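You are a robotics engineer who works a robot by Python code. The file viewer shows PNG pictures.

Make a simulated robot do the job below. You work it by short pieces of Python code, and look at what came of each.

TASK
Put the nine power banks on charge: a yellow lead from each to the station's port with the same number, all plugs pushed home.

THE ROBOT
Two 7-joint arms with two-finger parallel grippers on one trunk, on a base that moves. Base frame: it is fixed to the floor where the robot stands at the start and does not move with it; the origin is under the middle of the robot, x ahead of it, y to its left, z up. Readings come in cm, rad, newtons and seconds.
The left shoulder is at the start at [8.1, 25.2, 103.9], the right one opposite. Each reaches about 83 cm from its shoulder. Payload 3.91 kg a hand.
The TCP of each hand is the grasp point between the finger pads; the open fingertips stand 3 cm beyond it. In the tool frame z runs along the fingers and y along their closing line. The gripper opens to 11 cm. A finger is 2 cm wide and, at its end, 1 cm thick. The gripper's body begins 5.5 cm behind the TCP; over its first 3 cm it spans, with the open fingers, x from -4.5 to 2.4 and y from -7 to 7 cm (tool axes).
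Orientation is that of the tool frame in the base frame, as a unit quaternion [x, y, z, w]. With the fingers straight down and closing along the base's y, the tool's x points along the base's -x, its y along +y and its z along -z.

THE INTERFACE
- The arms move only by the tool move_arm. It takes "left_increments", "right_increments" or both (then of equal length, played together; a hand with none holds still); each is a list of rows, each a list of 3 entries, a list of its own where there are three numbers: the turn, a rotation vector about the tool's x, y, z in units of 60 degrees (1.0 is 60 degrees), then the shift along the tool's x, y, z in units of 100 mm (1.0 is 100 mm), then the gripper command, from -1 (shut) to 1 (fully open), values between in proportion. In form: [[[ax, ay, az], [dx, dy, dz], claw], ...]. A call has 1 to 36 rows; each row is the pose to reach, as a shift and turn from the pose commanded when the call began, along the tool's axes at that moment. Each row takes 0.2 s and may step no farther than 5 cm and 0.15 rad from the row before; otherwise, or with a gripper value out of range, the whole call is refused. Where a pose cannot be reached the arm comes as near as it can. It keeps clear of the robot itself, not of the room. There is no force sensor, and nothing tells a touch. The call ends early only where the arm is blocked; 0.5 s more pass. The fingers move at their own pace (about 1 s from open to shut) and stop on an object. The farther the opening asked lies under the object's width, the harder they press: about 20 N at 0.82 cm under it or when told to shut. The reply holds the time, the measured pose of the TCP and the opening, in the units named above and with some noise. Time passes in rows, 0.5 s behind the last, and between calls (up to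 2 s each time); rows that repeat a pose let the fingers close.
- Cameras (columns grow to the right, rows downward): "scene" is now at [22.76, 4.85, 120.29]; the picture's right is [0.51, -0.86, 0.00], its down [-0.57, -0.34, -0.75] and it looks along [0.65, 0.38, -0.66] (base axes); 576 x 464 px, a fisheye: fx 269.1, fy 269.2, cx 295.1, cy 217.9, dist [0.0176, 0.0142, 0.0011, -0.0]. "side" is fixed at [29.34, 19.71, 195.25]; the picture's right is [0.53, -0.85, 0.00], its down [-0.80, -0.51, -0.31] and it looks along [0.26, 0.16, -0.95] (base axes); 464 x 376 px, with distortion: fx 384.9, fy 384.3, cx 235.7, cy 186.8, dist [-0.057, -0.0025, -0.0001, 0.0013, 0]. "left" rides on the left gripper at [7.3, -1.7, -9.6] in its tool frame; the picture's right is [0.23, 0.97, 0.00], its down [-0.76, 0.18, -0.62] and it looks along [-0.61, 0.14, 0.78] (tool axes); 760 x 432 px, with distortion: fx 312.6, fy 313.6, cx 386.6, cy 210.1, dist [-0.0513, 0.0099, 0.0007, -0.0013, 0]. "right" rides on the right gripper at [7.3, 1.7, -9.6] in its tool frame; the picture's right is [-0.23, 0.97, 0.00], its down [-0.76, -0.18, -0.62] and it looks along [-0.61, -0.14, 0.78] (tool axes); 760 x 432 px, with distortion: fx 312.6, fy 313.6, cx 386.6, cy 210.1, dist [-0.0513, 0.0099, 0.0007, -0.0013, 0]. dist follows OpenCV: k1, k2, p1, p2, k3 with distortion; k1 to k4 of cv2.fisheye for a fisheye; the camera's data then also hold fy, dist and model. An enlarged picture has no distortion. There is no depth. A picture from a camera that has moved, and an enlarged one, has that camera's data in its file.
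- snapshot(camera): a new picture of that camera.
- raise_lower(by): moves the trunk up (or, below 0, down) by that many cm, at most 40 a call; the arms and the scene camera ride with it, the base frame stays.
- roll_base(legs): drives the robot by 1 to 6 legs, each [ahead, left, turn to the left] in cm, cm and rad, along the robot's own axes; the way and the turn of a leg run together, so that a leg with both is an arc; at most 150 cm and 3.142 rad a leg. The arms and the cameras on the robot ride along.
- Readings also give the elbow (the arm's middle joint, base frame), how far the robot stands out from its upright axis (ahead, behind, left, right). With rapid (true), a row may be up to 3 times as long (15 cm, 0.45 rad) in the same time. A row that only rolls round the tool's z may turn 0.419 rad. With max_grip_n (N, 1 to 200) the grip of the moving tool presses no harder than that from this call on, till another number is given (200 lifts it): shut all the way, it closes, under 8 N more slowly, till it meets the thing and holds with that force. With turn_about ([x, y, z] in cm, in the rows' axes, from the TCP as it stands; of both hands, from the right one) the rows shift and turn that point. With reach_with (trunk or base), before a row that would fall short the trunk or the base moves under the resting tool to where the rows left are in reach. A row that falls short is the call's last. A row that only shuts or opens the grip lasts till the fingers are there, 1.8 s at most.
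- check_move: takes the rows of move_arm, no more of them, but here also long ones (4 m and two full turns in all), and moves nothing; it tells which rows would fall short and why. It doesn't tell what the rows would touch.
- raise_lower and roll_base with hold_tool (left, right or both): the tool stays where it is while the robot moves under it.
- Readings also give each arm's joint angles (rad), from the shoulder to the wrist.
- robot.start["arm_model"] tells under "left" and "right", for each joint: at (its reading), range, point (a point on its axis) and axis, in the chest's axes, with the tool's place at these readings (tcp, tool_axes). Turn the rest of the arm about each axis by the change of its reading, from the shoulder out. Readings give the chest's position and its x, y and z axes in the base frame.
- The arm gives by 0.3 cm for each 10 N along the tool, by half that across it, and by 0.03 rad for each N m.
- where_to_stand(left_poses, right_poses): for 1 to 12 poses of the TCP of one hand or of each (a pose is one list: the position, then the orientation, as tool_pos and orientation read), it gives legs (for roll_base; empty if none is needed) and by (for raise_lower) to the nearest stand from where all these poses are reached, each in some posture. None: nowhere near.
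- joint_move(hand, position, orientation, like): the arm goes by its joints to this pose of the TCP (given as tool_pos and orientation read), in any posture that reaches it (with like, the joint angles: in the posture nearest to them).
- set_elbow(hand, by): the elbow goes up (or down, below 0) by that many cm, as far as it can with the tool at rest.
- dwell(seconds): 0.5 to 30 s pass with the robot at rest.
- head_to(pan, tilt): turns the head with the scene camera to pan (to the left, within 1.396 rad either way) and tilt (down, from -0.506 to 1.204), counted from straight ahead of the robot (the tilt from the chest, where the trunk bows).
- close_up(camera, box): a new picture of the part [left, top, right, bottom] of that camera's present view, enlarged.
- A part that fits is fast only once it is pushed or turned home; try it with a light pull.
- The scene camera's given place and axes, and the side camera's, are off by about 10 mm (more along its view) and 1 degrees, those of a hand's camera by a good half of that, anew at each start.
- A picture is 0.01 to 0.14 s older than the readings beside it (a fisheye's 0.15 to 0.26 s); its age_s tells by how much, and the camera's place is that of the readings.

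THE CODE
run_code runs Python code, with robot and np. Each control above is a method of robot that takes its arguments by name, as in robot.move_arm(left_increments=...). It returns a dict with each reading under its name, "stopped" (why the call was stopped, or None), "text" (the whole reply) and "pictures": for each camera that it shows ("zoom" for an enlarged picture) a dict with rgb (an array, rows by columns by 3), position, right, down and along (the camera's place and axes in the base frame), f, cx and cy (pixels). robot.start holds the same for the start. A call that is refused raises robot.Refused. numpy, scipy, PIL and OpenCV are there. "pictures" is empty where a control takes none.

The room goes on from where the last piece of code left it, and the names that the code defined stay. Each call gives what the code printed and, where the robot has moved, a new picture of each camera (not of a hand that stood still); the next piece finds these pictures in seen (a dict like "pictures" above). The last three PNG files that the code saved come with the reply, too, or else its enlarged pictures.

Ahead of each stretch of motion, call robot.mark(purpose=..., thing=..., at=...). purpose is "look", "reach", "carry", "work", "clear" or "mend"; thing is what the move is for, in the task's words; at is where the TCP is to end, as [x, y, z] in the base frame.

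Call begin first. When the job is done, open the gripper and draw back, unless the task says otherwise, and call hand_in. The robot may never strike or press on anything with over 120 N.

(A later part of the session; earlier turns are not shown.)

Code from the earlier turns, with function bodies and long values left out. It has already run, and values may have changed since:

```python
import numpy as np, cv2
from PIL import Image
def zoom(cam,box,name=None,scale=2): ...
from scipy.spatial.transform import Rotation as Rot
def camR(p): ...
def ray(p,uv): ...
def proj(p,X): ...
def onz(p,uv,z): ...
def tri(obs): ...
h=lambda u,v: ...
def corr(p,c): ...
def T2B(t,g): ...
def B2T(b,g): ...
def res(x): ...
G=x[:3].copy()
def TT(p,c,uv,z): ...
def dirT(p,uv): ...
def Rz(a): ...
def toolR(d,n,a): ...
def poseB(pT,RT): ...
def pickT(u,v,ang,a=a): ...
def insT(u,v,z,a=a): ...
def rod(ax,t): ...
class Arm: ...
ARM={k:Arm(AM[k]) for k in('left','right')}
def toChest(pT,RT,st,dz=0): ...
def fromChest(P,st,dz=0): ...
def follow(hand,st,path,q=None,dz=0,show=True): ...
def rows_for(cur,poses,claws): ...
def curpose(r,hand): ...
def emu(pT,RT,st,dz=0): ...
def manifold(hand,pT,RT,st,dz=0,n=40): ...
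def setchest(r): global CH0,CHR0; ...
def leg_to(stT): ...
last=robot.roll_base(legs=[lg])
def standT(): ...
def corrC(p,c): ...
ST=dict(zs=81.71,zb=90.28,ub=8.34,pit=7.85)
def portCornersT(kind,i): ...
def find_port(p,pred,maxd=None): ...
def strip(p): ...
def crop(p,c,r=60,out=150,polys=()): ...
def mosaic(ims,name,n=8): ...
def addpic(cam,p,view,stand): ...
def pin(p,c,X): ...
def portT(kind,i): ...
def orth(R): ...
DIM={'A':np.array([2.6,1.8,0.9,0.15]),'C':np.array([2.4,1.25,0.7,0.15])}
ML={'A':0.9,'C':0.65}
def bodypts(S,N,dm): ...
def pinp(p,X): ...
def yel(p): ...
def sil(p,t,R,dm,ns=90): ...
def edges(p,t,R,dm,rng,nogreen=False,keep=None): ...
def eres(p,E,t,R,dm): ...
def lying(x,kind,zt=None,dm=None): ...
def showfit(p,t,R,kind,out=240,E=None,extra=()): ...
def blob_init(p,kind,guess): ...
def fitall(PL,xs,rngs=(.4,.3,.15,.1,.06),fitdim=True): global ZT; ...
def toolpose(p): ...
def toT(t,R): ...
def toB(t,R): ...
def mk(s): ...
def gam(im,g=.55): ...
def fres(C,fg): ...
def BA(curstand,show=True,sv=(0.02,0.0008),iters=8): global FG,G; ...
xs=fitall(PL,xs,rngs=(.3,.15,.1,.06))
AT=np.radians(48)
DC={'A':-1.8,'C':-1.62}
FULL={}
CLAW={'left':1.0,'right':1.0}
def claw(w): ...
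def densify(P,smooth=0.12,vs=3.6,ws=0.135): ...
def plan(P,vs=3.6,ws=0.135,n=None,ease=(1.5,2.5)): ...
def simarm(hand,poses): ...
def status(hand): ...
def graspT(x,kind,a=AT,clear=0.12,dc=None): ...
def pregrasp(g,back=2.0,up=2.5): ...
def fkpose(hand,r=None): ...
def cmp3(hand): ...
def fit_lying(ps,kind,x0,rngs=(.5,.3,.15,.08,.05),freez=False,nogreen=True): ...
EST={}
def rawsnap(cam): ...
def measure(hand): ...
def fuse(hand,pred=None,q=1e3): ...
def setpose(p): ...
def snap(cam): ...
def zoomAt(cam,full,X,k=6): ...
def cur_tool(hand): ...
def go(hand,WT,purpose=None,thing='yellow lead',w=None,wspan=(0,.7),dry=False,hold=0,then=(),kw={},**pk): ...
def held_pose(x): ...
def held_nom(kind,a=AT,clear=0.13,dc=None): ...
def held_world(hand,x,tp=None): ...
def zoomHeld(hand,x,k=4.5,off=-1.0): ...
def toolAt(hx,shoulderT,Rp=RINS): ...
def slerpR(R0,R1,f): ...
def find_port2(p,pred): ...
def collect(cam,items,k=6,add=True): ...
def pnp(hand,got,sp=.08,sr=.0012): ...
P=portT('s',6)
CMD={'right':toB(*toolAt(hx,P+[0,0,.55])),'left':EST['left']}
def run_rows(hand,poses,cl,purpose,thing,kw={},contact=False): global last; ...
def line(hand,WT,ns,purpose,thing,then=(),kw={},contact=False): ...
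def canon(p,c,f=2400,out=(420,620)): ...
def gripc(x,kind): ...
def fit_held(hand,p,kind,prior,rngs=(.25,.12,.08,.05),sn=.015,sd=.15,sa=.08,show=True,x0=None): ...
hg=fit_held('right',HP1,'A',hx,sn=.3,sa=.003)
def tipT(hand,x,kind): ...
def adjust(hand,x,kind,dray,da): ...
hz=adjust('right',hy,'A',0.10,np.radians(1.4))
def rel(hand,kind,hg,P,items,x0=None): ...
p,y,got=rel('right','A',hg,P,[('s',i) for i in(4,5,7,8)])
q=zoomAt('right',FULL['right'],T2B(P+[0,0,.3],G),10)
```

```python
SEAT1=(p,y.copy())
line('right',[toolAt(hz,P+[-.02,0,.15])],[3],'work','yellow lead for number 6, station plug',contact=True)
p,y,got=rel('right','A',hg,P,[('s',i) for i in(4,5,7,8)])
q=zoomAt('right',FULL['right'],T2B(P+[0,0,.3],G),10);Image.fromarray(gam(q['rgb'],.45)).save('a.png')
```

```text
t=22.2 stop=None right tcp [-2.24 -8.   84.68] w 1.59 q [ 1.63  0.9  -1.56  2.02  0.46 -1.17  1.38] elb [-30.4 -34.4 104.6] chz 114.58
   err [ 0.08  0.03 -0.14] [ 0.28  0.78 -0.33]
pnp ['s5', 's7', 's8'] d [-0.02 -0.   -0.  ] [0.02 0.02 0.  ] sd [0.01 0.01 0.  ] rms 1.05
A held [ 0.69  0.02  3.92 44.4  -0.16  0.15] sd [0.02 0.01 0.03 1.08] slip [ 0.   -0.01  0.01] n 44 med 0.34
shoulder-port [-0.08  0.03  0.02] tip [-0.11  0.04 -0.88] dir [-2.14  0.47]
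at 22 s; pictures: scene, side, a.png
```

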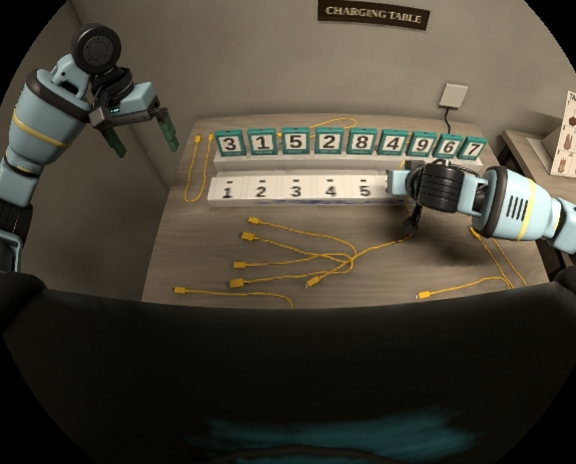

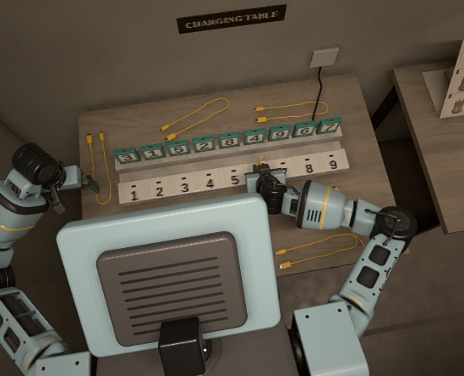

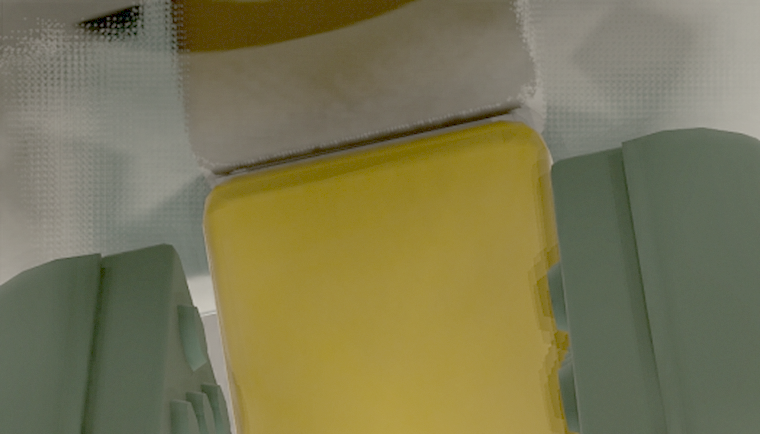

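```python
DIM['A'][:3]*=1.005;DIM['C'][:3]*=1.005
ZT=ST['zs']-3.4;print(ZT)
def ortho(cam,ur=(-34,12),vr=(-50,50),res=0.08,z=None,k=3,name='a.png',grid=True):
    full=snap(cam);z=ZT+.2 if z is None else z;U,Vv=np.meshgrid(np.arange(ur[1],ur[0],-res),np.arange(vr[1],vr[0],-res),indexing='ij')
    X=T2B(np.c_[U.ravel(),Vv.ravel(),np.full(U.size,z)],G);out=np.zeros((U.size,3),np.uint8);done=np.zeros(U.size,bool)
    for uu in np.linspace(ur[0],ur[1],int((ur[1]-ur[0])/14)*2+3)[1::2]:
        for vv in np.linspace(vr[0],vr[1],int((vr[1]-vr[0])/16)*2+3)[1::2]:
            p=zoomAt(cam,full,T2B([uu,vv,z],G),k);uv=pinp(p,X);H,W=p['rgb'].shape[:2];m=~done&(uv[:,0]>3)&(uv[:,0]<W-4)&(uv[:,1]>3)&(uv[:,1]<H-4)
            im=cv2.remap(p['rgb'],uv[:,0].reshape(U.shape).astype(np.float32),uv[:,1].reshape(U.shape).astype(np.float32),cv2.INTER_LINEAR).reshape(-1,3)
            m&=im.max(1)>0;out[m]=im[m];done|=m
    im=np.ascontiguousarray(gam(out.reshape(U.shape+(3,)),.7))
    if grid:
        for u in range(int(np.ceil(ur[0]/10))*10,int(ur[1])+1,10):
            for v in range(int(np.ceil(vr[0]/10))*10,int(vr[1])+1,10):
                c=(int((vr[1]-v)/res),int((ur[1]-u)/res));cv2.drawMarker(im,c,(0,255,255),0,7);cv2.putText(im,f'{u},{v}',(c[0]+3,c[1]-3),0,.33,(0,255,255))
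    if name:Image.fromarray(im).save(name)
    return im
_=ortho('scene',(-32,0),(-15,46),.05)
```

```text
78.01480260609053
at 22 s; pictures: a.png
```

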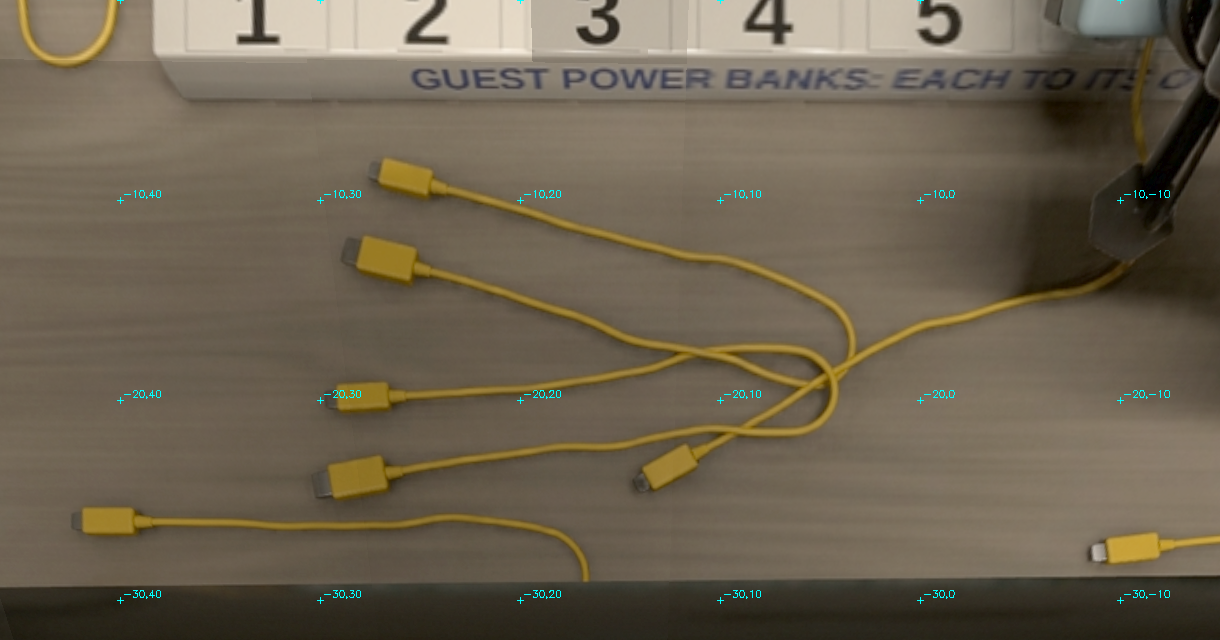

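```python
DONE={('s',6)}
def handpts(hand,w):
    s=1 if hand=='right' else -1;hy_=max(5.4,w/2+1.6);L=[]
    for x in np.linspace(-4.5,2.4,4):
        for y in np.linspace(-hy_,hy_,7):
            for z in(-5.5,-8.5,-12):L.append((x,y,z,0))
    for y in(w/2+.5,-w/2-.5):
        for z in(-5,-3,-1,1):L.append((0,y*1.1,z,1.0))
    L+=[(8.3,1.9*s,-10.8,2.6),(5,1.2*s,-12.5,1.5),(0,0,-14,4.5),(0,0,-19,5.2)]
    return np.array(L)
def boxes():
    B={'table':((-34,30.8),(-49.5,49.5),(ZT-3,ZT)),'station':((-5,2),(-37,37),(ZT,ST['zs'])),'rack':((5.9,11.3),(-37,37),(ZT,83)),'banks':((7.8,9.3),(-35.4,35.4),(ZT,ST['zb'])),'wall':((32.5,50),(-200,80),(0,250)),'lwall':((-200,50),(77,99),(0,250))}
    for k,i in DONE:
        c=portT(k,i);B[k+str(i)]=((c[0]-.5,c[0]+.5),(c[1]-.9,c[1]+.9),(c[2],c[2]+3.7))
    return B
def clearance(hand,poses,w,skip=()):
    H=handpts(hand,w);B=boxes();res={};sim=simarm(hand,poses)
    for (p,R),(ok,q,e,wr) in zip(poses,sim):
        X=B2T(H[:,:3]@R.T+p,G);r=H[:,3];f=np.linspace(.15,1,7)[:,None];X2=wr*(1-f)+e*f
        for part,XX,rr in(('hand',X,r),('arm',X2,np.full(7,6.3))):
            for nm,b in B.items():
                if nm in skip:continue
                b=np.array(b);d=(np.linalg.norm(np.maximum(0,np.maximum(b[:,0]-XX,XX-b[:,1])),axis=1)-rr).min();res[part,nm]=min(res.get((part,nm),99),d)
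    return {f'{a}-{b}':round(float(v),1) for (a,b),v in res.items() if v<4}
def go(hand,WT,purpose=None,thing='yellow lead',w=None,wspan=(0,.7),dry=False,first=(),then=(),kw={},skip=(),minclear=0.25,**pk):
    FULL[hand]=snap(hand);cur=CMD[hand];poses=plan([cur]+[toB(*x) for x in WT],**pk);N=len(poses)
    cw=lambda w:-1 if w<=0 else claw(w)
    c0=cw(first[-1]) if first else CLAW[hand];c1=c0 if w is None else cw(w);cl=list(c0+(c1-c0)*np.clip(((np.arange(N)+1)/N-wspan[0])/(wspan[1]-wspan[0]),0,1))
    poses=[cur]*len(first)+poses;cl=[cw(x) for x in first]+cl
    for x in then: poses.append(poses[-1]);cl.append(cw(x))
    N=len(poses)
    if N>36: raise Exception(f'too many rows {N}')
    ck=robot.check_move(**{hand+'_increments':rows_for(cur,poses,cl)})['text'];cr=clearance(hand,poses,max(1.7,(max(cl)+1)*5.5),skip);print(N,'rows; clear',cr)
    bad='every row is in reach' not in ck or (cr and min(cr.values())<minclear)
    if dry or bad:
        print(ck)
        for (p,R),(ok,q,e,wr) in list(zip(poses,simarm(hand,poses)))[(N-1)%4::4]:print(B2T(p,G)[0].round(1),ok,q,'elb',e.round(0),'wr',wr.round(0))
        if not dry: raise Exception('not run')
        return
    run_rows(hand,poses,cl,purpose,thing,kw)
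def lookplug(cam,kind,guess,k=6,init=True):
    full=snap(cam);t,R=lying(guess,kind);p=zoomAt(cam,full,t+R@[-1.1,0,0],k);x=blob_init(p,kind,guess) if init else np.array(guess);x=fit_lying([p],kind,x,(.4,.25,.12,.08,.05));return x[:3],gam(showfit(p,*lying(x,kind),kind,300),.7)
OPEN={'A':3.4,'C':3.0}
def release(hand,kind,thing,back=4.5):
    t,R=toT(*CMD[hand]);return (t-back*R[:,2]+[0,0,.5],R)
def transit(hand,a,pg,lift=4,mid=None):
    R0,R1=a[1],pg[1];m=a[0]*.5+pg[0]*.5 if mid is None else np.array(mid,float);
    if mid is None:m[2]=max(a[0][2],pg[0][2])+lift
    return [a,(m,slerpR(R0,R1,.55)),(pg[0]-1.5*R1[:,2]+[0,0,1.5],slerpR(R0,R1,.98)),pg]
xp,im=lookplug('scene','A',[-12.9,28,1.33]);mosaic([im],'a.png')
a=release('right','A','');pg=pregrasp(graspT(xp,'A'))
go('right',transit('right',a,pg,2),first=(3.4,),dry=True)
```

```text
A fit [-12.85   27.901   1.324  -0.   ] n 82 med 0.39
21 rows; clear {'hand-station': 1.8, 'hand-s6': 0.9}
every row is in reach
[-2.3 -8.  84.9] True [ 1.63  0.91 -1.56  2.03  0.44 -1.16  1.38] elb [-30. -34. 105.] wr [-16.  -8.  99.]
[-6.6 -4.  89.1] True [ 1.67  0.86 -1.44  2.16  0.69 -1.38  1.61] elb [-29. -33. 105.] wr [-18.  -5. 105.]
[-8.4  2.6 90. ] True [ 1.63  0.71 -1.29  2.08  0.96 -1.45  2.  ] elb [-26. -29. 103.] wr [-16.  -1. 107.]
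[-10.4   9.6  90.1] True [ 1.52  0.57 -1.17  2.01  1.09 -1.4   2.4 ] elb [-25. -26. 100.] wr [-15.   3. 107.]
[-12.9  17.6  88.3] True [ 1.34  0.43 -1.1   1.97  1.02 -1.24  2.82] elb [-26. -22.  95.] wr [-16.   6. 103.]
[-14.   23.2  84.7] True [ 1.12  0.29 -1.02  1.89  0.86 -1.1   3.  ] elb [-30. -17.  89.] wr [-17.  10.  97.]
at 22 s; pictures: scene, side, a.png
```

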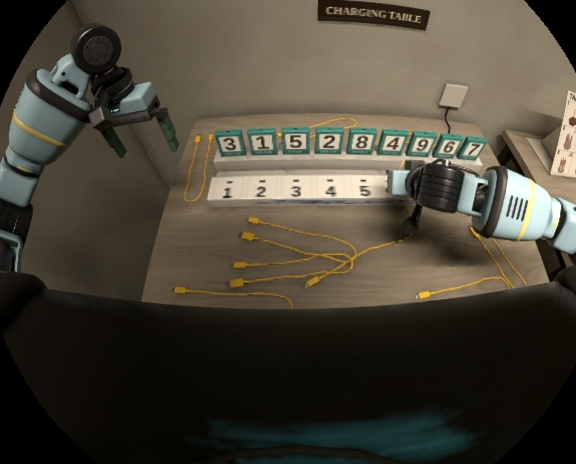

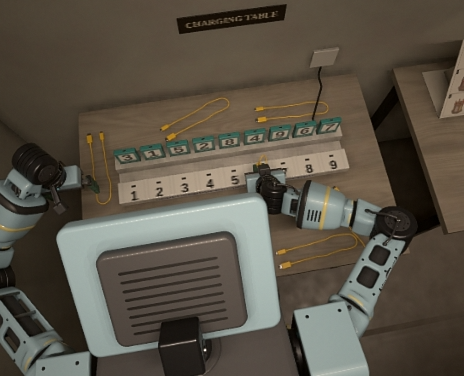

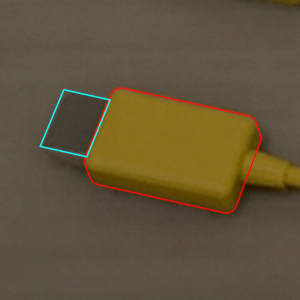

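```python
setchest(last)
def selfmotion(hand,pT,RT,q0=None,st=None,n=60):
    A=ARM[hand];st=st or standT();pc,Rc=toChest(pT,RT,st);q=np.array(last[hand+'_joint angles']) if q0 is None else np.array(q0)
    t0,R0,_,_=A.fk(q);rv=Rot.from_matrix(Rc@R0.T).as_rotvec()
    for f in np.linspace(0,1,9)[1:]: q,ok=A.ik(t0+(pc-t0)*f,Rot.from_rotvec(rv*f).as_matrix()@R0,q,40)
    if not ok:return None
    out=[]
    for sg in(1,-1):
        qq=q.copy();prev=None
        for k in range(n):
            t,Rt,Ps,As=A.fk(qq);out.append(np.r_[fromChest(Ps[3],st)[0],qq]);J=np.r_[np.cross(As,t-Ps).T/30,As.T];nv=np.linalg.svd(J)[2][-1]
            nv=nv*sg*np.sign(nv[2]) if prev is None else nv*np.sign(nv@prev);prev=nv;q2=qq+.06*nv
            if ((q2<A.lim[:,0]-.01)|(q2>A.lim[:,1]+.01)).any():break
            qq,ok=A.ik(pc,Rc,q2,10)
    out=np.array(out);return out[np.argsort(out[:,2])]
for nm,x in(('L3A',xp),('L3C',xs[6]),('L2A',xs[3]),('LA',[-30.3,42.3,1.54])):
    for a_,dy in((48,0),(44,0),(40,0),(44,.1)):
        S=selfmotion('right',*graspT(np.array(x)+[0,0,dy],'A',np.radians(a_)));print(nm,a_,dy,None if S is None else S[S[:,9]<2.95][-1])
```

```text
L3A 48 0 [-31.22 -15.86  87.73   1.09   0.25  -1.06   1.78   0.83  -1.01   2.94]
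L3A 44 0 [-31.09 -14.4   87.55   1.08   0.21  -1.03   1.76   0.8   -1.13   2.94]
L3A 40 0 [-31.   -12.82  87.42   1.08   0.16  -1.     1.75   0.77  -1.23   2.94]
L3A 44 0.1 [-26.73 -16.83  92.25   1.3    0.29  -1.25   1.72   1.01  -0.95   2.95]
L3C 48 0 [-27.47 -17.21  91.54   1.26   0.3   -1.18   1.65   0.99  -0.88   2.94]
L3C 44 0 [-27.32 -15.93  91.33   1.25   0.26  -1.15   1.64   0.96  -0.99   2.94]
L3C 40 0 [-27.2  -14.51  91.14   1.25   0.22  -1.11   1.62   0.93  -1.1    2.95]
L3C 44 0.1 [-22.29 -17.65  99.26   1.58   0.32  -1.54   1.59   1.27  -0.7    2.94]
L2A 48 0 [-21.71 -17.79 100.56   1.64   0.33  -1.77   1.88   1.26  -0.56   2.94]
L2A 44 0 [-22.56 -17.22  98.51   1.56   0.31  -1.66   1.88   1.21  -0.73   2.94]
L2A 40 0 [-23.55 -16.25  96.39   1.48   0.28  -1.55   1.87   1.15  -0.91   2.94]
L2A 44 0.1 [-18.28  -7.92 116.58   2.19   0.    -2.35   1.82   2.85  -0.05   1.77]
LA 48 0 [-52.04   4.68  83.76   0.39  -0.39  -0.84   1.76   0.23  -1.37   2.39]
LA 44 0 [-38.86  -1.83  83.89   0.84  -0.17  -1.18   1.75   0.47  -1.27   2.93]
LA 40 0 [-38.89  -0.4   84.32   0.84  -0.21  -1.17   1.72   0.44  -1.36   2.94]
LA 44 0.1 [-34.79  -3.    85.64   0.98  -0.13  -1.26   1.71   0.64  -1.2    2.93]
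at 22 s; pictures: none, as the robot has not moved
```

```python
def graspY(x,kind,dy=0,a=AT,clear=0.12):
    # turn the grasp by dy about the gripped point of the plug
    d0=np.array([np.cos(x[2]),np.sin(x[2])]);d1=np.array([np.cos(x[2]+dy),np.sin(x[2]+dy)]);s=np.array(x[:2])+DC[kind]*(d0-d1)
    return graspT([s[0],s[1],x[2]+dy],kind,a,clear)
TH='yellow lead for number 6, station plug'
go('right',[a],'clear',TH,first=(3.4,),vs=2.5,ease=(1,0))
pg=pregrasp(graspY(xp,'A',.12));TH='yellow lead for number 3, station plug'
go('right',transit('right',a,pg,2)[1:],'reach',TH)
xp,im=lookplug('right','A',xp,4.5,False);mosaic([im],'a.png')
```

```text
4 rows; clear {'hand-station': 1.8, 'hand-s6': 0.9}
t=23.8 stop=None right tcp [-5.31 -8.03 88.74] w 3.4 q [ 1.7   0.97 -1.55  2.18  0.5  -1.26  1.4 ] elb [-31.2 -35.9 106.3] chz 114.55
   err [0.23 0.   0.23] [ 0.31  0.17 -0.32]
19 rows; clear {}
t=28.1 stop=None right tcp [-13.59  23.12  84.69] w 3.4 q [ 1.23  0.33 -1.1   1.82  1.05 -1.02  2.87] elb [-28.6 -18.2  91.1] chz 114.49
   err [ 0.1  -0.01 -0.02] [ 0.23 -0.03  0.08]
A fit [-12.79   27.928   1.33   -0.   ] n 78 med 0.46
at 28 s; pictures: scene, right, side, a.png
```

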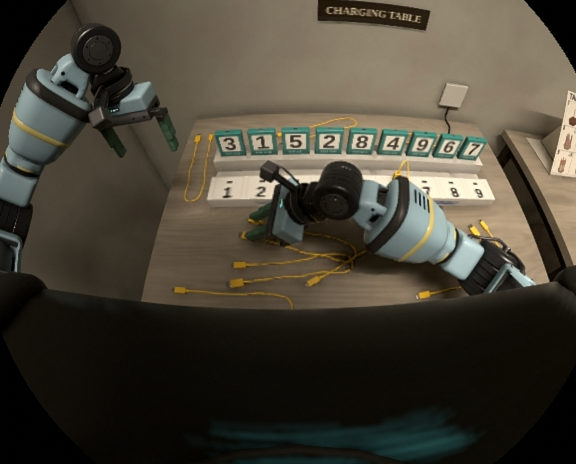

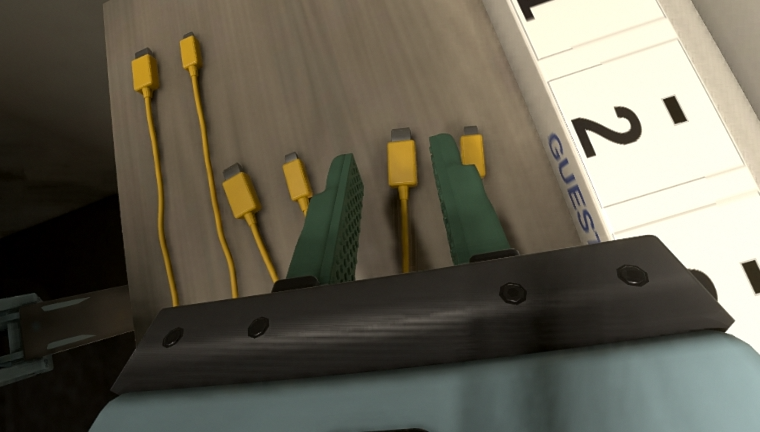

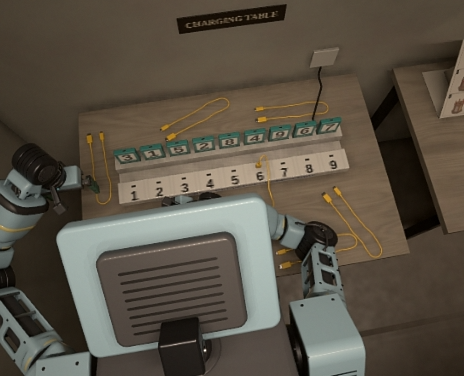

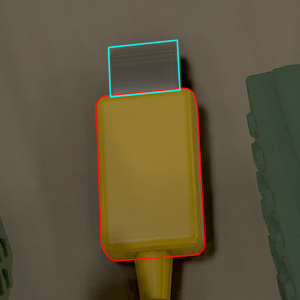

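```python
got,ims=collect('right',[('s',i) for i in(1,2,3)]);print(len(got))
def grab(hand,kind,x,dy=0,a=AT,thing='',clear=0.12,ports=()):
    g=graspY(x,kind,dy,a,clear)
    go(hand,[g],'reach',thing,vs=1.6,then=(0,),skip=('table',))
    hn=held_nom(kind,a,clear);p=zoomHeld(hand,hn);h=fit_held(hand,p,kind,hn,rngs=(.45,.3,.15,.08,.05),sn=.3,sd=.3,sa=.004)
    t,R=toT(*held_world(hand,h));print('height over table',round(t[2]-ZT-DIM[kind][2]/2,2),'tilt',np.degrees(R[2,0]).round(1))
    mosaic([gam(showfit(p,*held_world(hand,h),kind,400),.7)],'a.png');return h,p
xp,im=lookplug('right','A',xp,4.5,False)
hg,HP=grab('right','A',xp,.12,thing=TH)
```

```text
1
A fit [-12.79   27.929   1.329  -0.   ] n 77 med 0.44
6 rows; clear {'hand-station': 3.9}
t=29.8 stop=None right tcp [-13.31  24.64  80.98] w 1.6 q [ 1.19  0.28 -1.13  1.72  1.02 -0.97  2.81] elb [-29.2 -16.7  89.8] chz 114.49
   err [0.02 0.05 0.16] [-0.3  -0.09 -0.29]
A held [ 0.41 -0.02  4.28 48.    0.74 -0.17] sd [0.01 0.   0.02 0.23] slip [ 0.1  -0.01 -0.12] n 43 med 0.49
height over table -0.04 tilt -0.2
at 30 s; pictures: scene, right, side, a.png
```

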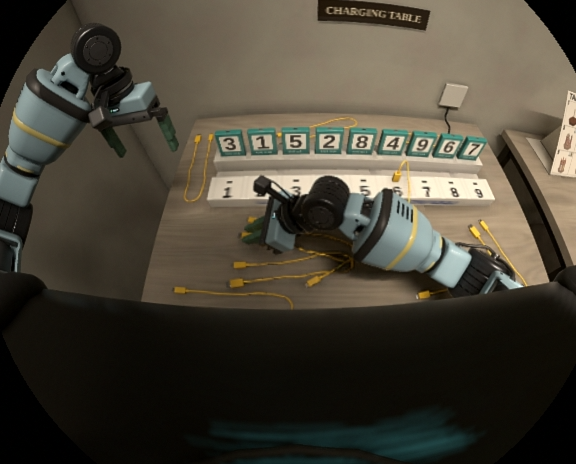

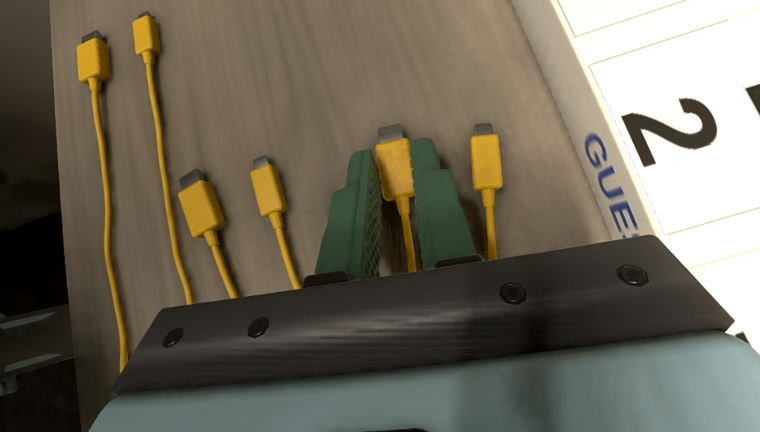

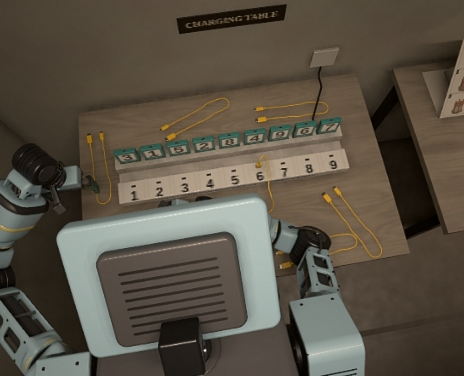

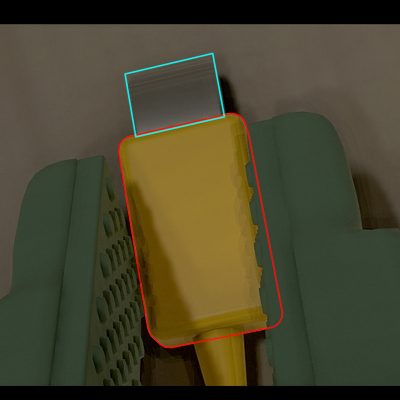

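```python
def clean(h): z=h.copy();z[4:]=0;return z
def carry(hand,kind,h,port,thing,lift=5,mid=None,up=6,dry=False,via=None,gap=0.7):
    P=portT(*port);hov=toolAt(clean(h),P+[0,0,ML[kind]+gap]);t0,R0=toT(*CMD[hand]);R1=hov[1]
    m=t0*.5+hov[0]*.5 if mid is None else np.array(mid,float)
    if mid is None:m[2]=max(t0[2]+up+2,hov[0][2]+4)
    W=via or [(t0+[0,0,lift]-.5*R0[:,2],slerpR(R0,R1,.05)),(m,slerpR(R0,R1,.55))]
    W=W+[(hov[0]+[-.3,0,3.5],slerpR(R0,R1,.99)),(hov[0]+[0,0,1.2],R1),hov]
    go(hand,W,'carry',thing,skip=('table',),dry=dry,ease=(1.5,3.5))
def near_ports(port):
    k,i=port;return [(k,j) for j in range(max(1,i-2),min(9,i+2)+1) if (k,j) not in DONE]
def hover_look(hand,kind,hg,port,items=None):
    P=portT(*port);got,ims=collect(hand,items or near_ports(port),add=True)
    if got:pnp(hand,got)
    p=zoomHeld(hand,hg,off=-.9);y=fit_held(hand,p,kind,hg,sa=.02);t,R=toT(*held_world(hand,y));print('shoulder-port',t-P,'tip',t+R[:,0]*ML[kind]-P,'dir',np.degrees(R[:2,0]),'twist',np.degrees(R[0,1]).round(1))
    q=zoomAt(hand,FULL[hand],T2B(P+[0,0,1.6],G),3.6)
    mosaic([gam(crop(q,pinp(q,T2B(P+[0,0,1.8],G))[0],210,420,[(sil(q,*held_world(hand,y),DIM[kind],120)[2],(255,0,0)),(pinp(q,T2B(portCornersT(*port),G)),(0,255,0))]),.6)],'a.png')
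    return y,got
port=('s',3);carry('right','A',hg,port,TH)
y,got=hover_look('right','A',hg,port)
```

```text
20 rows; clear {'hand-station': 3.3}
t=34.3 stop=None right tcp [-2.61 16.17 86.46] w 1.59 q [ 1.88  0.21 -1.77  1.71  0.64 -1.4   1.69] elb [-18.8 -13.9 107.2] chz 114.26
   err [-0.08 -0.01  0.04] [0.03 0.2  0.2 ]
pnp ['s1', 's2', 's3', 's5'] d [0.01 0.03 0.05] [0.07 0.07 0.07] sd [0.01 0.01 0.01] rms 1.14
A held [ 0.41  0.    4.28 47.96  0.18 -0.24] sd [0.01 0.   0.02 0.66] slip [-0. -0. -0.] n 42 med 0.25
shoulder-port [-0.06  0.06  1.68] tip [-0.06  0.06  0.78] dir [-0.19 -0.06] twist 0.5
at 34 s; pictures: scene, right, side, a.png
```

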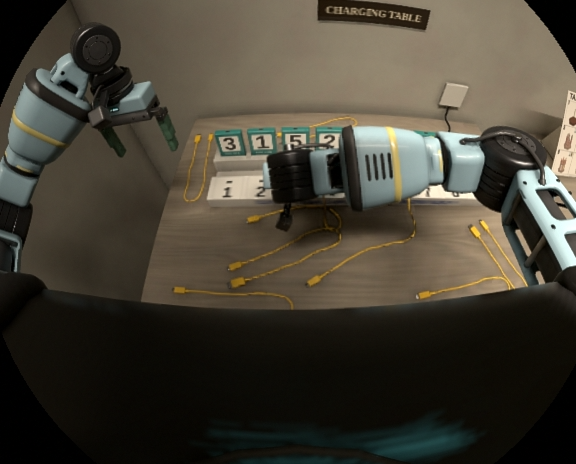

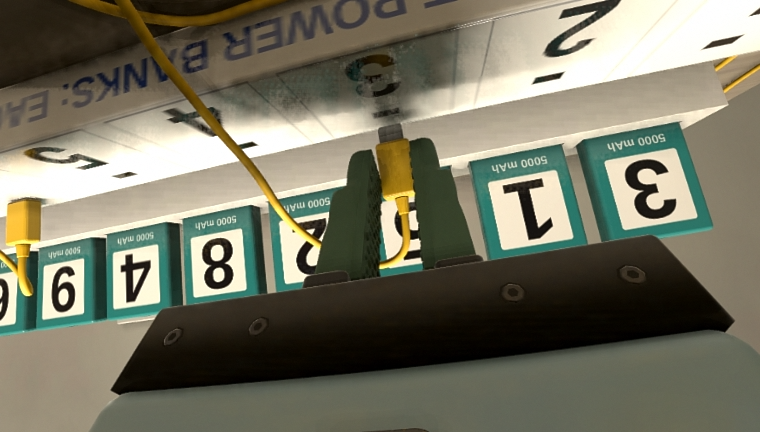

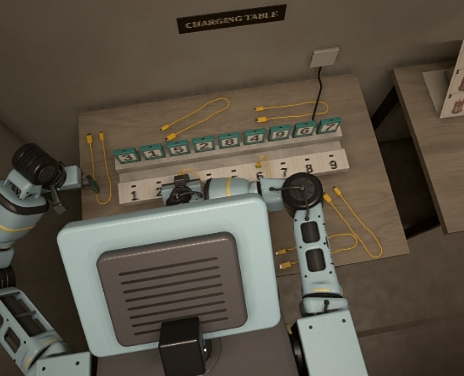

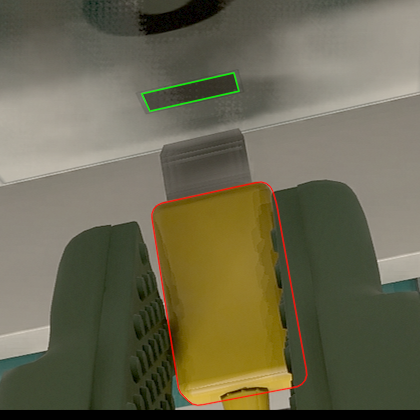

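```python
BIAS=np.array([-0.02,0.02,0])
def mouth(hand,kind,y,port,thing,depth=.42):
    P=portT(*port)+BIAS;CMD[hand]=EST[hand];h=clean(y)
    line(hand,[toolAt(h,P+[0,0,ML[kind]+.15]),toolAt(h,P+[0,0,ML[kind]-depth])],[2,2],'work',thing,contact=True)
def check(hand,kind,hg,port,items=None,x0=None):
    P=portT(*port);got,_=collect(hand,items or [q for q in near_ports(port) if q!=port],add=False)
    if got:pnp(hand,got,sp=.12,sr=.002)
    p=zoomHeld(hand,hg,off=-.9);y=fit_held(hand,p,kind,hg,sa=.05,x0=x0);t,R=toT(*held_world(hand,y));print('shoulder-port',t-P,'tip',t+R[:,0]*ML[kind]-P,'dir',np.degrees(R[:2,0]))
    q=zoomAt(hand,FULL[hand],T2B(P+[0,0,.5],G),7);Image.fromarray(gam(crop(q,pinp(q,T2B(P+[0,0,.5],G))[0],200,400),.5)).save('a.png');return y,t-P
mouth('right','A',y,port,TH);y2,d=check('right','A',hg,port)
```

```text
t=35.4 stop=None right tcp [-2.53 16.   85.52] w 1.59 q [ 1.86  0.2  -1.8   1.7   0.61 -1.39  1.72] elb [-18.9 -13.5 107.3] chz 114.55
   err [ 0.01 -0.1   0.18] [ 0.24 -0.49 -0.31]
pnp ['s1', 's2', 's5'] d [-0.04  0.06 -0.01] [-0.    0.01 -0.01] sd [0.01 0.01 0.01] rms 1.2
A held [ 0.4   0.01  4.27 48.12  0.12 -0.25] sd [0.01 0.   0.02 0.77] slip [-0.01 -0.   -0.  ] n 42 med 0.26
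shoulder-port [-0.02 -0.01  0.68] tip [-0.01 -0.01 -0.22] dir [0.62 0.12]
at 35 s; pictures: scene, right, side, a.png
```

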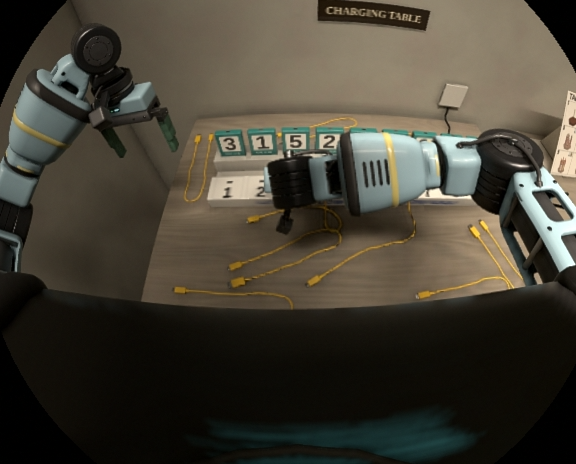

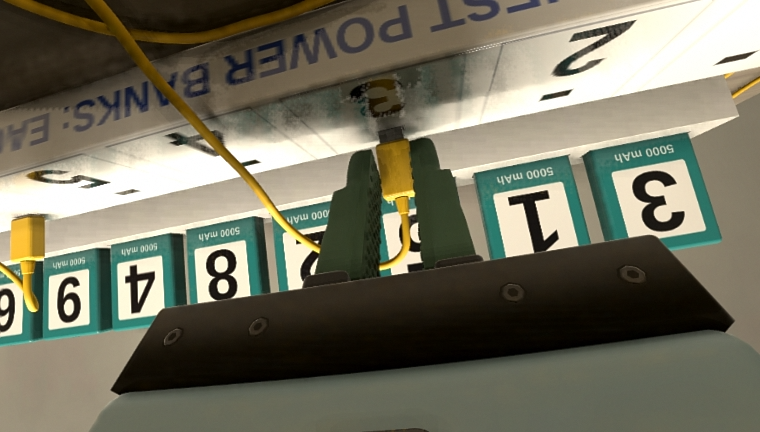

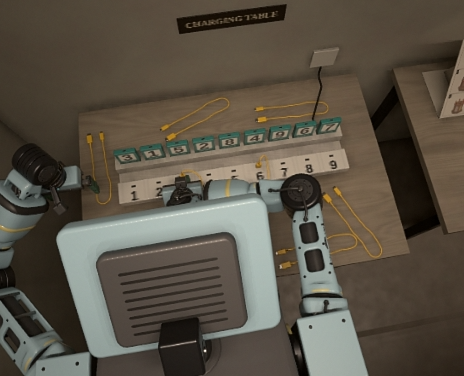

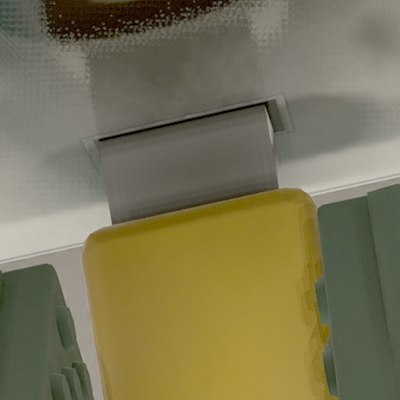

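```python
def home(hand,kind,hg,y,port,thing,over=.8,pull=.14,items=None):
    P=portT(*port)+BIAS;h=clean(y)
    line(hand,[toolAt(h,P+[0,0,-over])],[4],'work',thing,contact=True)
    y2,d=check(hand,kind,hg,port,items,y)
    if d[2]>0.06: print('NOT HOME');return False
    slip=(held_pose(y2)[0]-held_pose(y)[0])@held_pose(y)[1][:,0]
    line(hand,[toolAt(h,P+[0,0,pull+slip])],[2],'work',thing,contact=True)
    y3,d=check(hand,kind,hg,port,items,y2)
    if d[2]>0.07: print('CAME OUT');return False
    DONE.add(port);return True
print(home('right','A',hg,y,port,TH))
```

```text
t=36.5 stop=None right tcp [-2.66 16.04 84.83] w 1.59 q [ 1.84  0.19 -1.8   1.68  0.58 -1.38  1.73] elb [-19.  -13.3 106.4] chz 114.54
   err [-0.08 -0.06  0.76] [ 0.24 -1.1  -0.54]
pnp ['s1', 's2', 's5'] d [ 0.02  0.07 -0.04] [0.01 0.02 0.02] sd [0.01 0.01 0.01] rms 1.32
A held [ 0.42  0.01  4.26 47.6   0.13 -0.07] sd [0.01 0.   0.02 0.81] slip [-0.01 -0.    0.  ] n 43 med 0.27
shoulder-port [-0.03  0.03 -0.02] tip [-0.01  0.03 -0.92] dir [0.73 0.14]
t=37.1 stop=None right tcp [-2.61 16.04 84.76] w 1.59 q [ 1.85  0.2  -1.79  1.68  0.6  -1.38  1.71] elb [-19.1 -13.4 106.4] chz 114.38
   err [ 0.08 -0.02 -0.14] [ 0.06 -0.14 -0.35]
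pnp ['s1', 's2', 's5'] d [-0.07  0.04 -0.03] [ 0.04  0.06 -0.02] sd [0.01 0.01 0.01] rms 1.28
A held [ 0.42  0.01  4.26 47.48  0.11 -0.03] sd [0.01 0.   0.02 0.81] slip [-0.01 -0.01  0.  ] n 43 med 0.27
shoulder-port [-0.02  0.03 -0.02] tip [-0.03  0.03 -0.92] dir [-0.36  0.01]
True
at 37 s; pictures: scene, right, side, a.png
```

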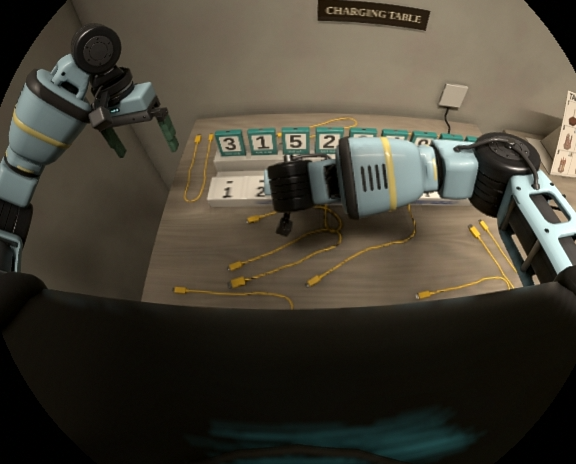

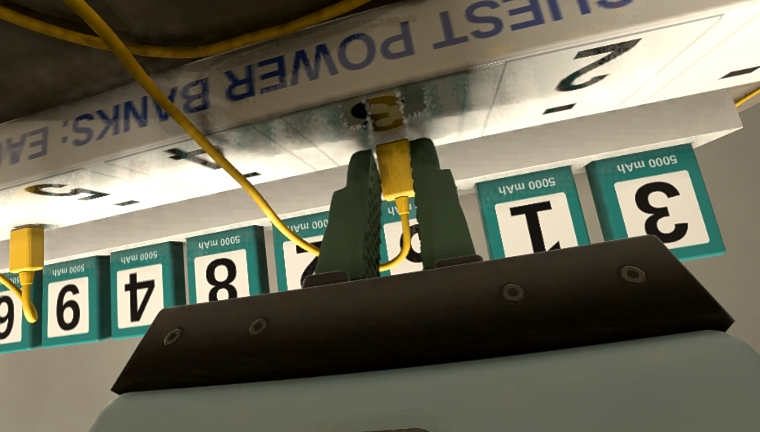

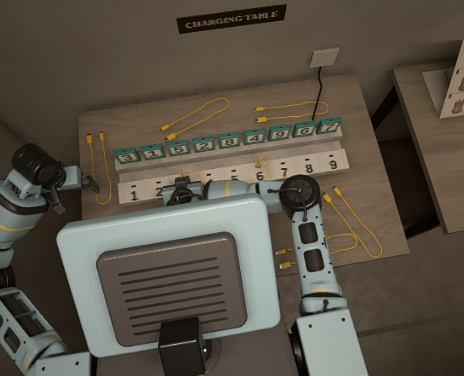

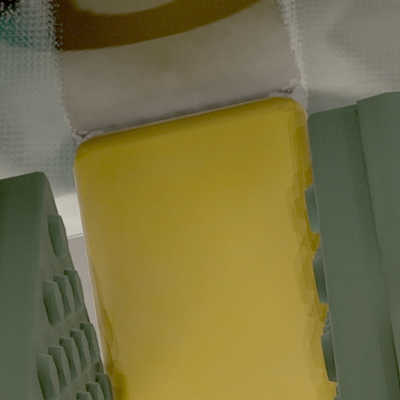

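```python
def letgo(hand,kind,thing,back=4.5):
    a=release(hand,kind,thing,back);go(hand,[a],'clear',thing,first=(OPEN[kind],),vs=2.5,ease=(1,0),minclear=-.5);return a
a=letgo('right','A',TH)
V=BA(1,sv=(0.05,0.001))
_=ortho('scene',(-32,4),(-15,46),.06)
```

```text
4 rows; clear {'hand-station': 1.8, 'hand-s3': 1.1}
t=38.5 stop=None right tcp [-5.67 15.74 88.86] w 3.36 q [ 1.9   0.23 -1.76  1.84  0.65 -1.5   1.75] elb [-18.8 -14.7 108.8] chz 114.62
   err [-0.06 -0.39  0.01] [ 0.15 -0.08 -0.28]
G [64.036 42.797  0.736] [0.039 0.036 0.001] st [81.376 90.095  8.518  8.018] [0.047 0.045 0.018 0.008] pw [0.569 1.329 0.341 0.947]
scene [ 0.213  0.491 -2.485 -0.617 -1.151  0.906] [0.065 0.106 0.078 0.085 0.056 0.055]
side [-0.29   0.355 -1.631  0.003  0.032 -0.507] [0.204 0.304 0.131 0.15  0.1   0.072]
left [ 0.1    0.248  0.267  0.127 -0.136 -0.206] [0.024 0.035 0.052 0.09  0.071 0.057]
right [-0.363  0.119 -0.18  -0.353 -0.086 -0.008] [0.02  0.037 0.046 0.101 0.057 0.039]
FG [0.979 0.085 2.962] fres 1.128621605918975 BOmax [0.006 0.009 0.002] SO [[-0.04   0.009 -0.   ]]
Vmax [0.051 0.077 0.045 0.038 0.056 0.053]
rms 0.45334585912136505 []
at 39 s; pictures: scene, right, side, a.png
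```

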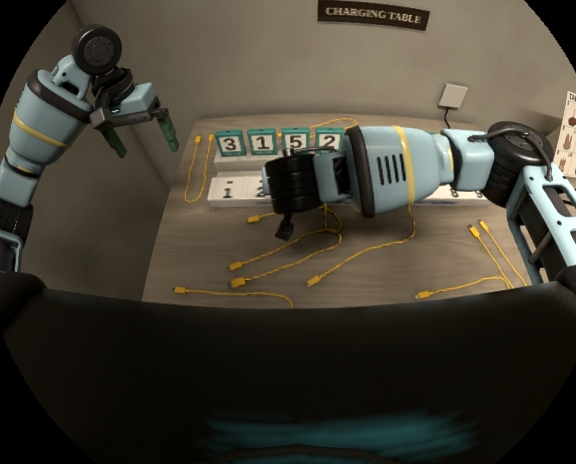

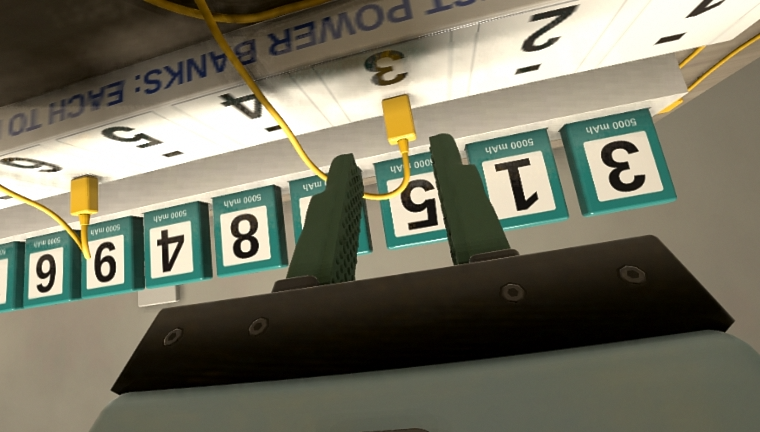

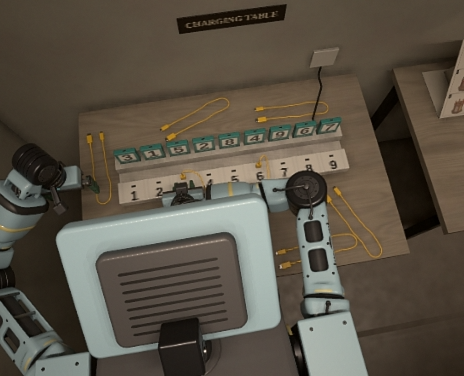

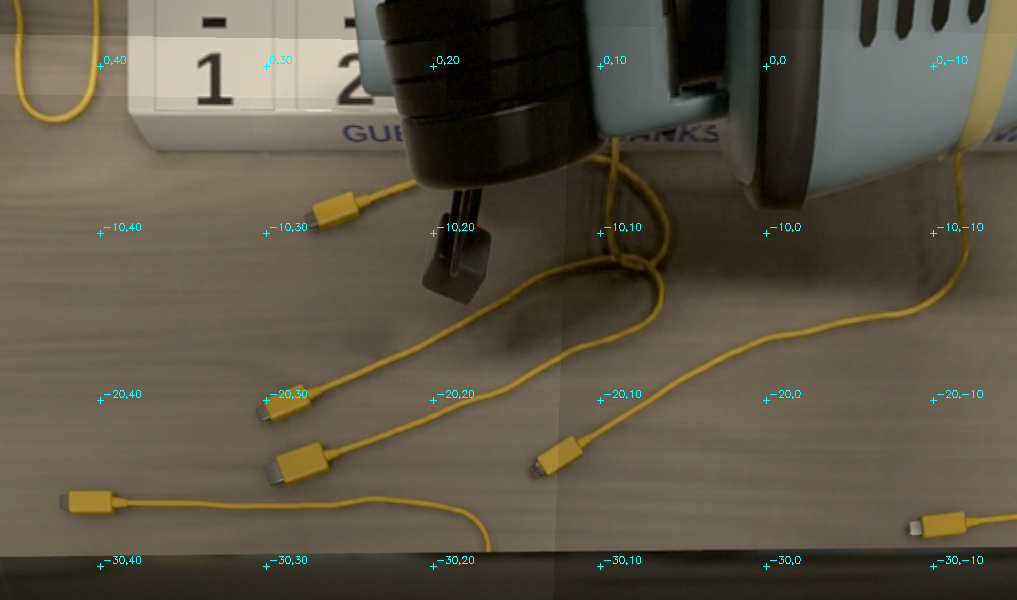

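```python
ZT=ST['zs']-3.4
def reach(hand,kind,x,thing,dy=0,a=AT,lift=2,mid=None,dry=False,via=None):
    cur=toT(*CMD[hand]);pg=pregrasp(graspY(x,kind,dy,a));W=transit(hand,cur,pg,lift,mid)[1:]
    if via is not None:W=via+W[1:]
    go(hand,W,'reach',thing,w=OPEN[kind],dry=dry)
xp,im=lookplug('scene','A',[-24.4,29.3,1.95]);TH='yellow lead for number 5, station plug'
reach('right','A',xp,TH,lift=1)
xp0=xp;xp,im=lookplug('right','A',xp,4.5,False)
assert np.abs(xp-xp0).max()<.4 and B2T(last['right_elbow'],G)[0][2]>89
hg,HP=grab('right','A',xp,0,thing=TH,clear=.06)
```

```text
A fit [-24.325  29.098   1.9    -0.   ] n 83 med 0.32
17 rows; clear {}
t=42.2 stop=None right tcp [-22.77  24.69  84.51] w 3.36 q [ 1.26  0.3  -1.2   1.86  1.32 -1.12  2.52] elb [-27.8 -17.2  91.4] chz 114.51
   err [-0.05  0.22 -0.22] [-0.3  -0.2  -0.08]
A fit [-24.366  29.129   1.907  -0.   ] n 80 med 0.67
6 rows; clear {}
t=44.3 stop=None right tcp [-23.19  26.25  80.9 ] w 1.59 q [ 1.21  0.26 -1.23  1.77  1.31 -1.08  2.44] elb [-28.7 -16.   90.1] chz 114.52
   err [0.03 0.34 0.22] [0.04 0.42 0.35]
A held [ 0.22  0.01  3.96 48.02 -0.08 -0.19] sd [0.01 0.01 0.02 0.23] slip [-0.27 -0.   -0.11] n 38 med 0.26
height over table 0.11 tilt 0.2
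at 44 s; pictures: scene, right, side, a.png
```

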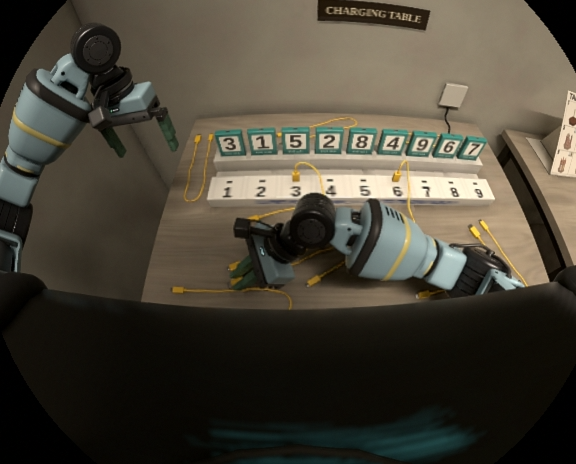

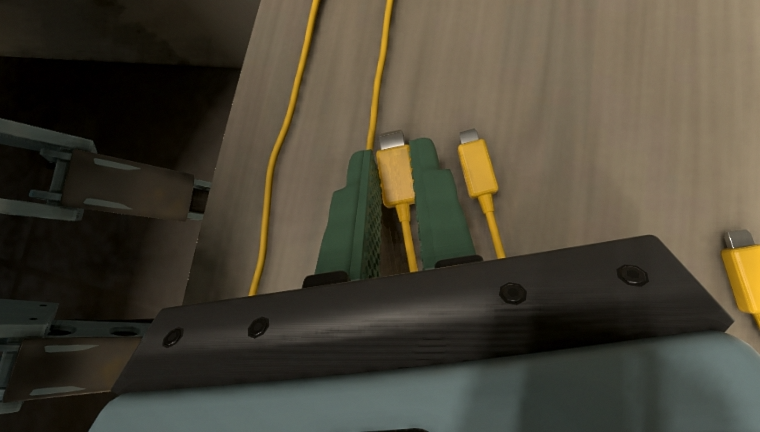

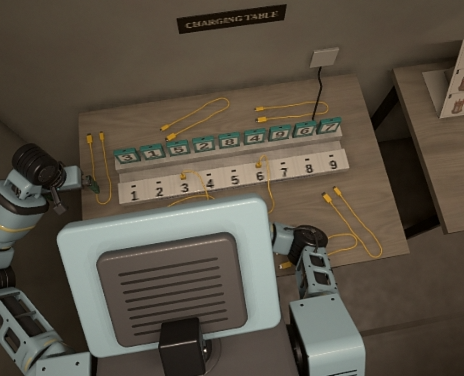

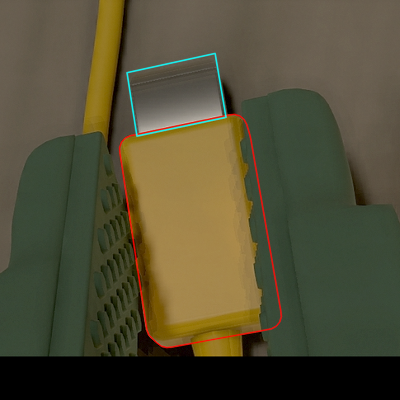

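```python
t,R=held_world('right',hg)
q=zoomAt('right',FULL['right'],t+R@[-1.5,1,0],2.6);q2=zoomAt('scene',snap('scene'),t+R@[-1.5,1,0],6)
Image.fromarray(np.hstack([gam(q['rgb'],.5),gam(q2['rgb'][70:504],.5)])).save('a.png')
```

```text
at 44 s; pictures: a.png
```

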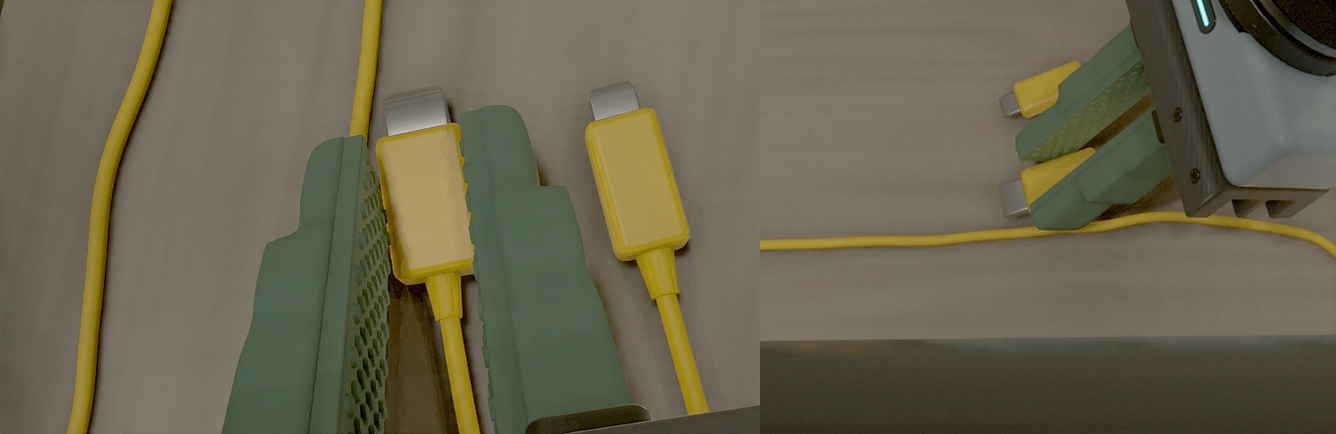

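```python
def run_rows(hand,poses,cl,purpose,thing,kw={},contact=False):
    global last
    cur=CMD[hand];rows=rows_for(cur,poses,cl)
    if purpose: robot.mark(purpose=purpose,thing=thing,at=[float(x) for x in poses[-1][0]])
    last=robot.move_arm(**{hand+'_increments':rows},**kw);CLAW[hand]=float(cl[-1]);status(hand)
    d=np.linalg.norm(poses[-1][0]-cur[0])+15*Rot.from_matrix(poses[-1][1]@cur[1].T).magnitude()
    t,R=fuse(hand,poses[-1],0.3 if contact else 0.12);FULL[hand]=snap(hand)
    g=1 if last['stopped'] else 0 if (contact or d<12) else .4
    CMD[hand]=(poses[-1][0]+g*(EST[hand][0]-poses[-1][0]),slerpR(poses[-1][1],EST[hand][1],g))
    print('   err',(B2T(t,G)-B2T(poses[-1][0],G))[0],np.degrees(Rz(-G[2])@Rot.from_matrix(R@poses[-1][1].T).as_rotvec()))
    if last['stopped']: print(last['text'])
port=('s',5);carry('right','A',hg,port,TH)
y,got=hover_look('right','A',hg,port,[('s',2),('s',4),('s',5),('s',7),('s',8)])
```

```text
18 rows; clear {'hand-station': 2.9}
t=48.2 stop=None right tcp [-2.51 -0.41 85.99] w 1.59 q [ 1.75  0.69 -1.66  1.98  0.51 -1.3   1.51] elb [-25.1 -28.9 105.4] chz 114.6
   err [-0.05 -0.4  -0.06] [ 0.12 -0.48 -0.42]
pnp ['s4', 's7', 's8'] d [ 0.    0.01 -0.1 ] [-0.06 -0.04  0.04] sd [0.01 0.01 0.01] rms 1.03
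A held [ 0.22  0.02  3.96 48.27 -0.54 -0.1 ] sd [0.01 0.01 0.02 0.77] slip [ 0. -0. -0.] n 36 med 0.12
shoulder-port [-0.01 -0.39  1.46] tip [-0.   -0.38  0.56] dir [0.73 0.58] twist -0.3
at 48 s; pictures: scene, right, side, a.png
```

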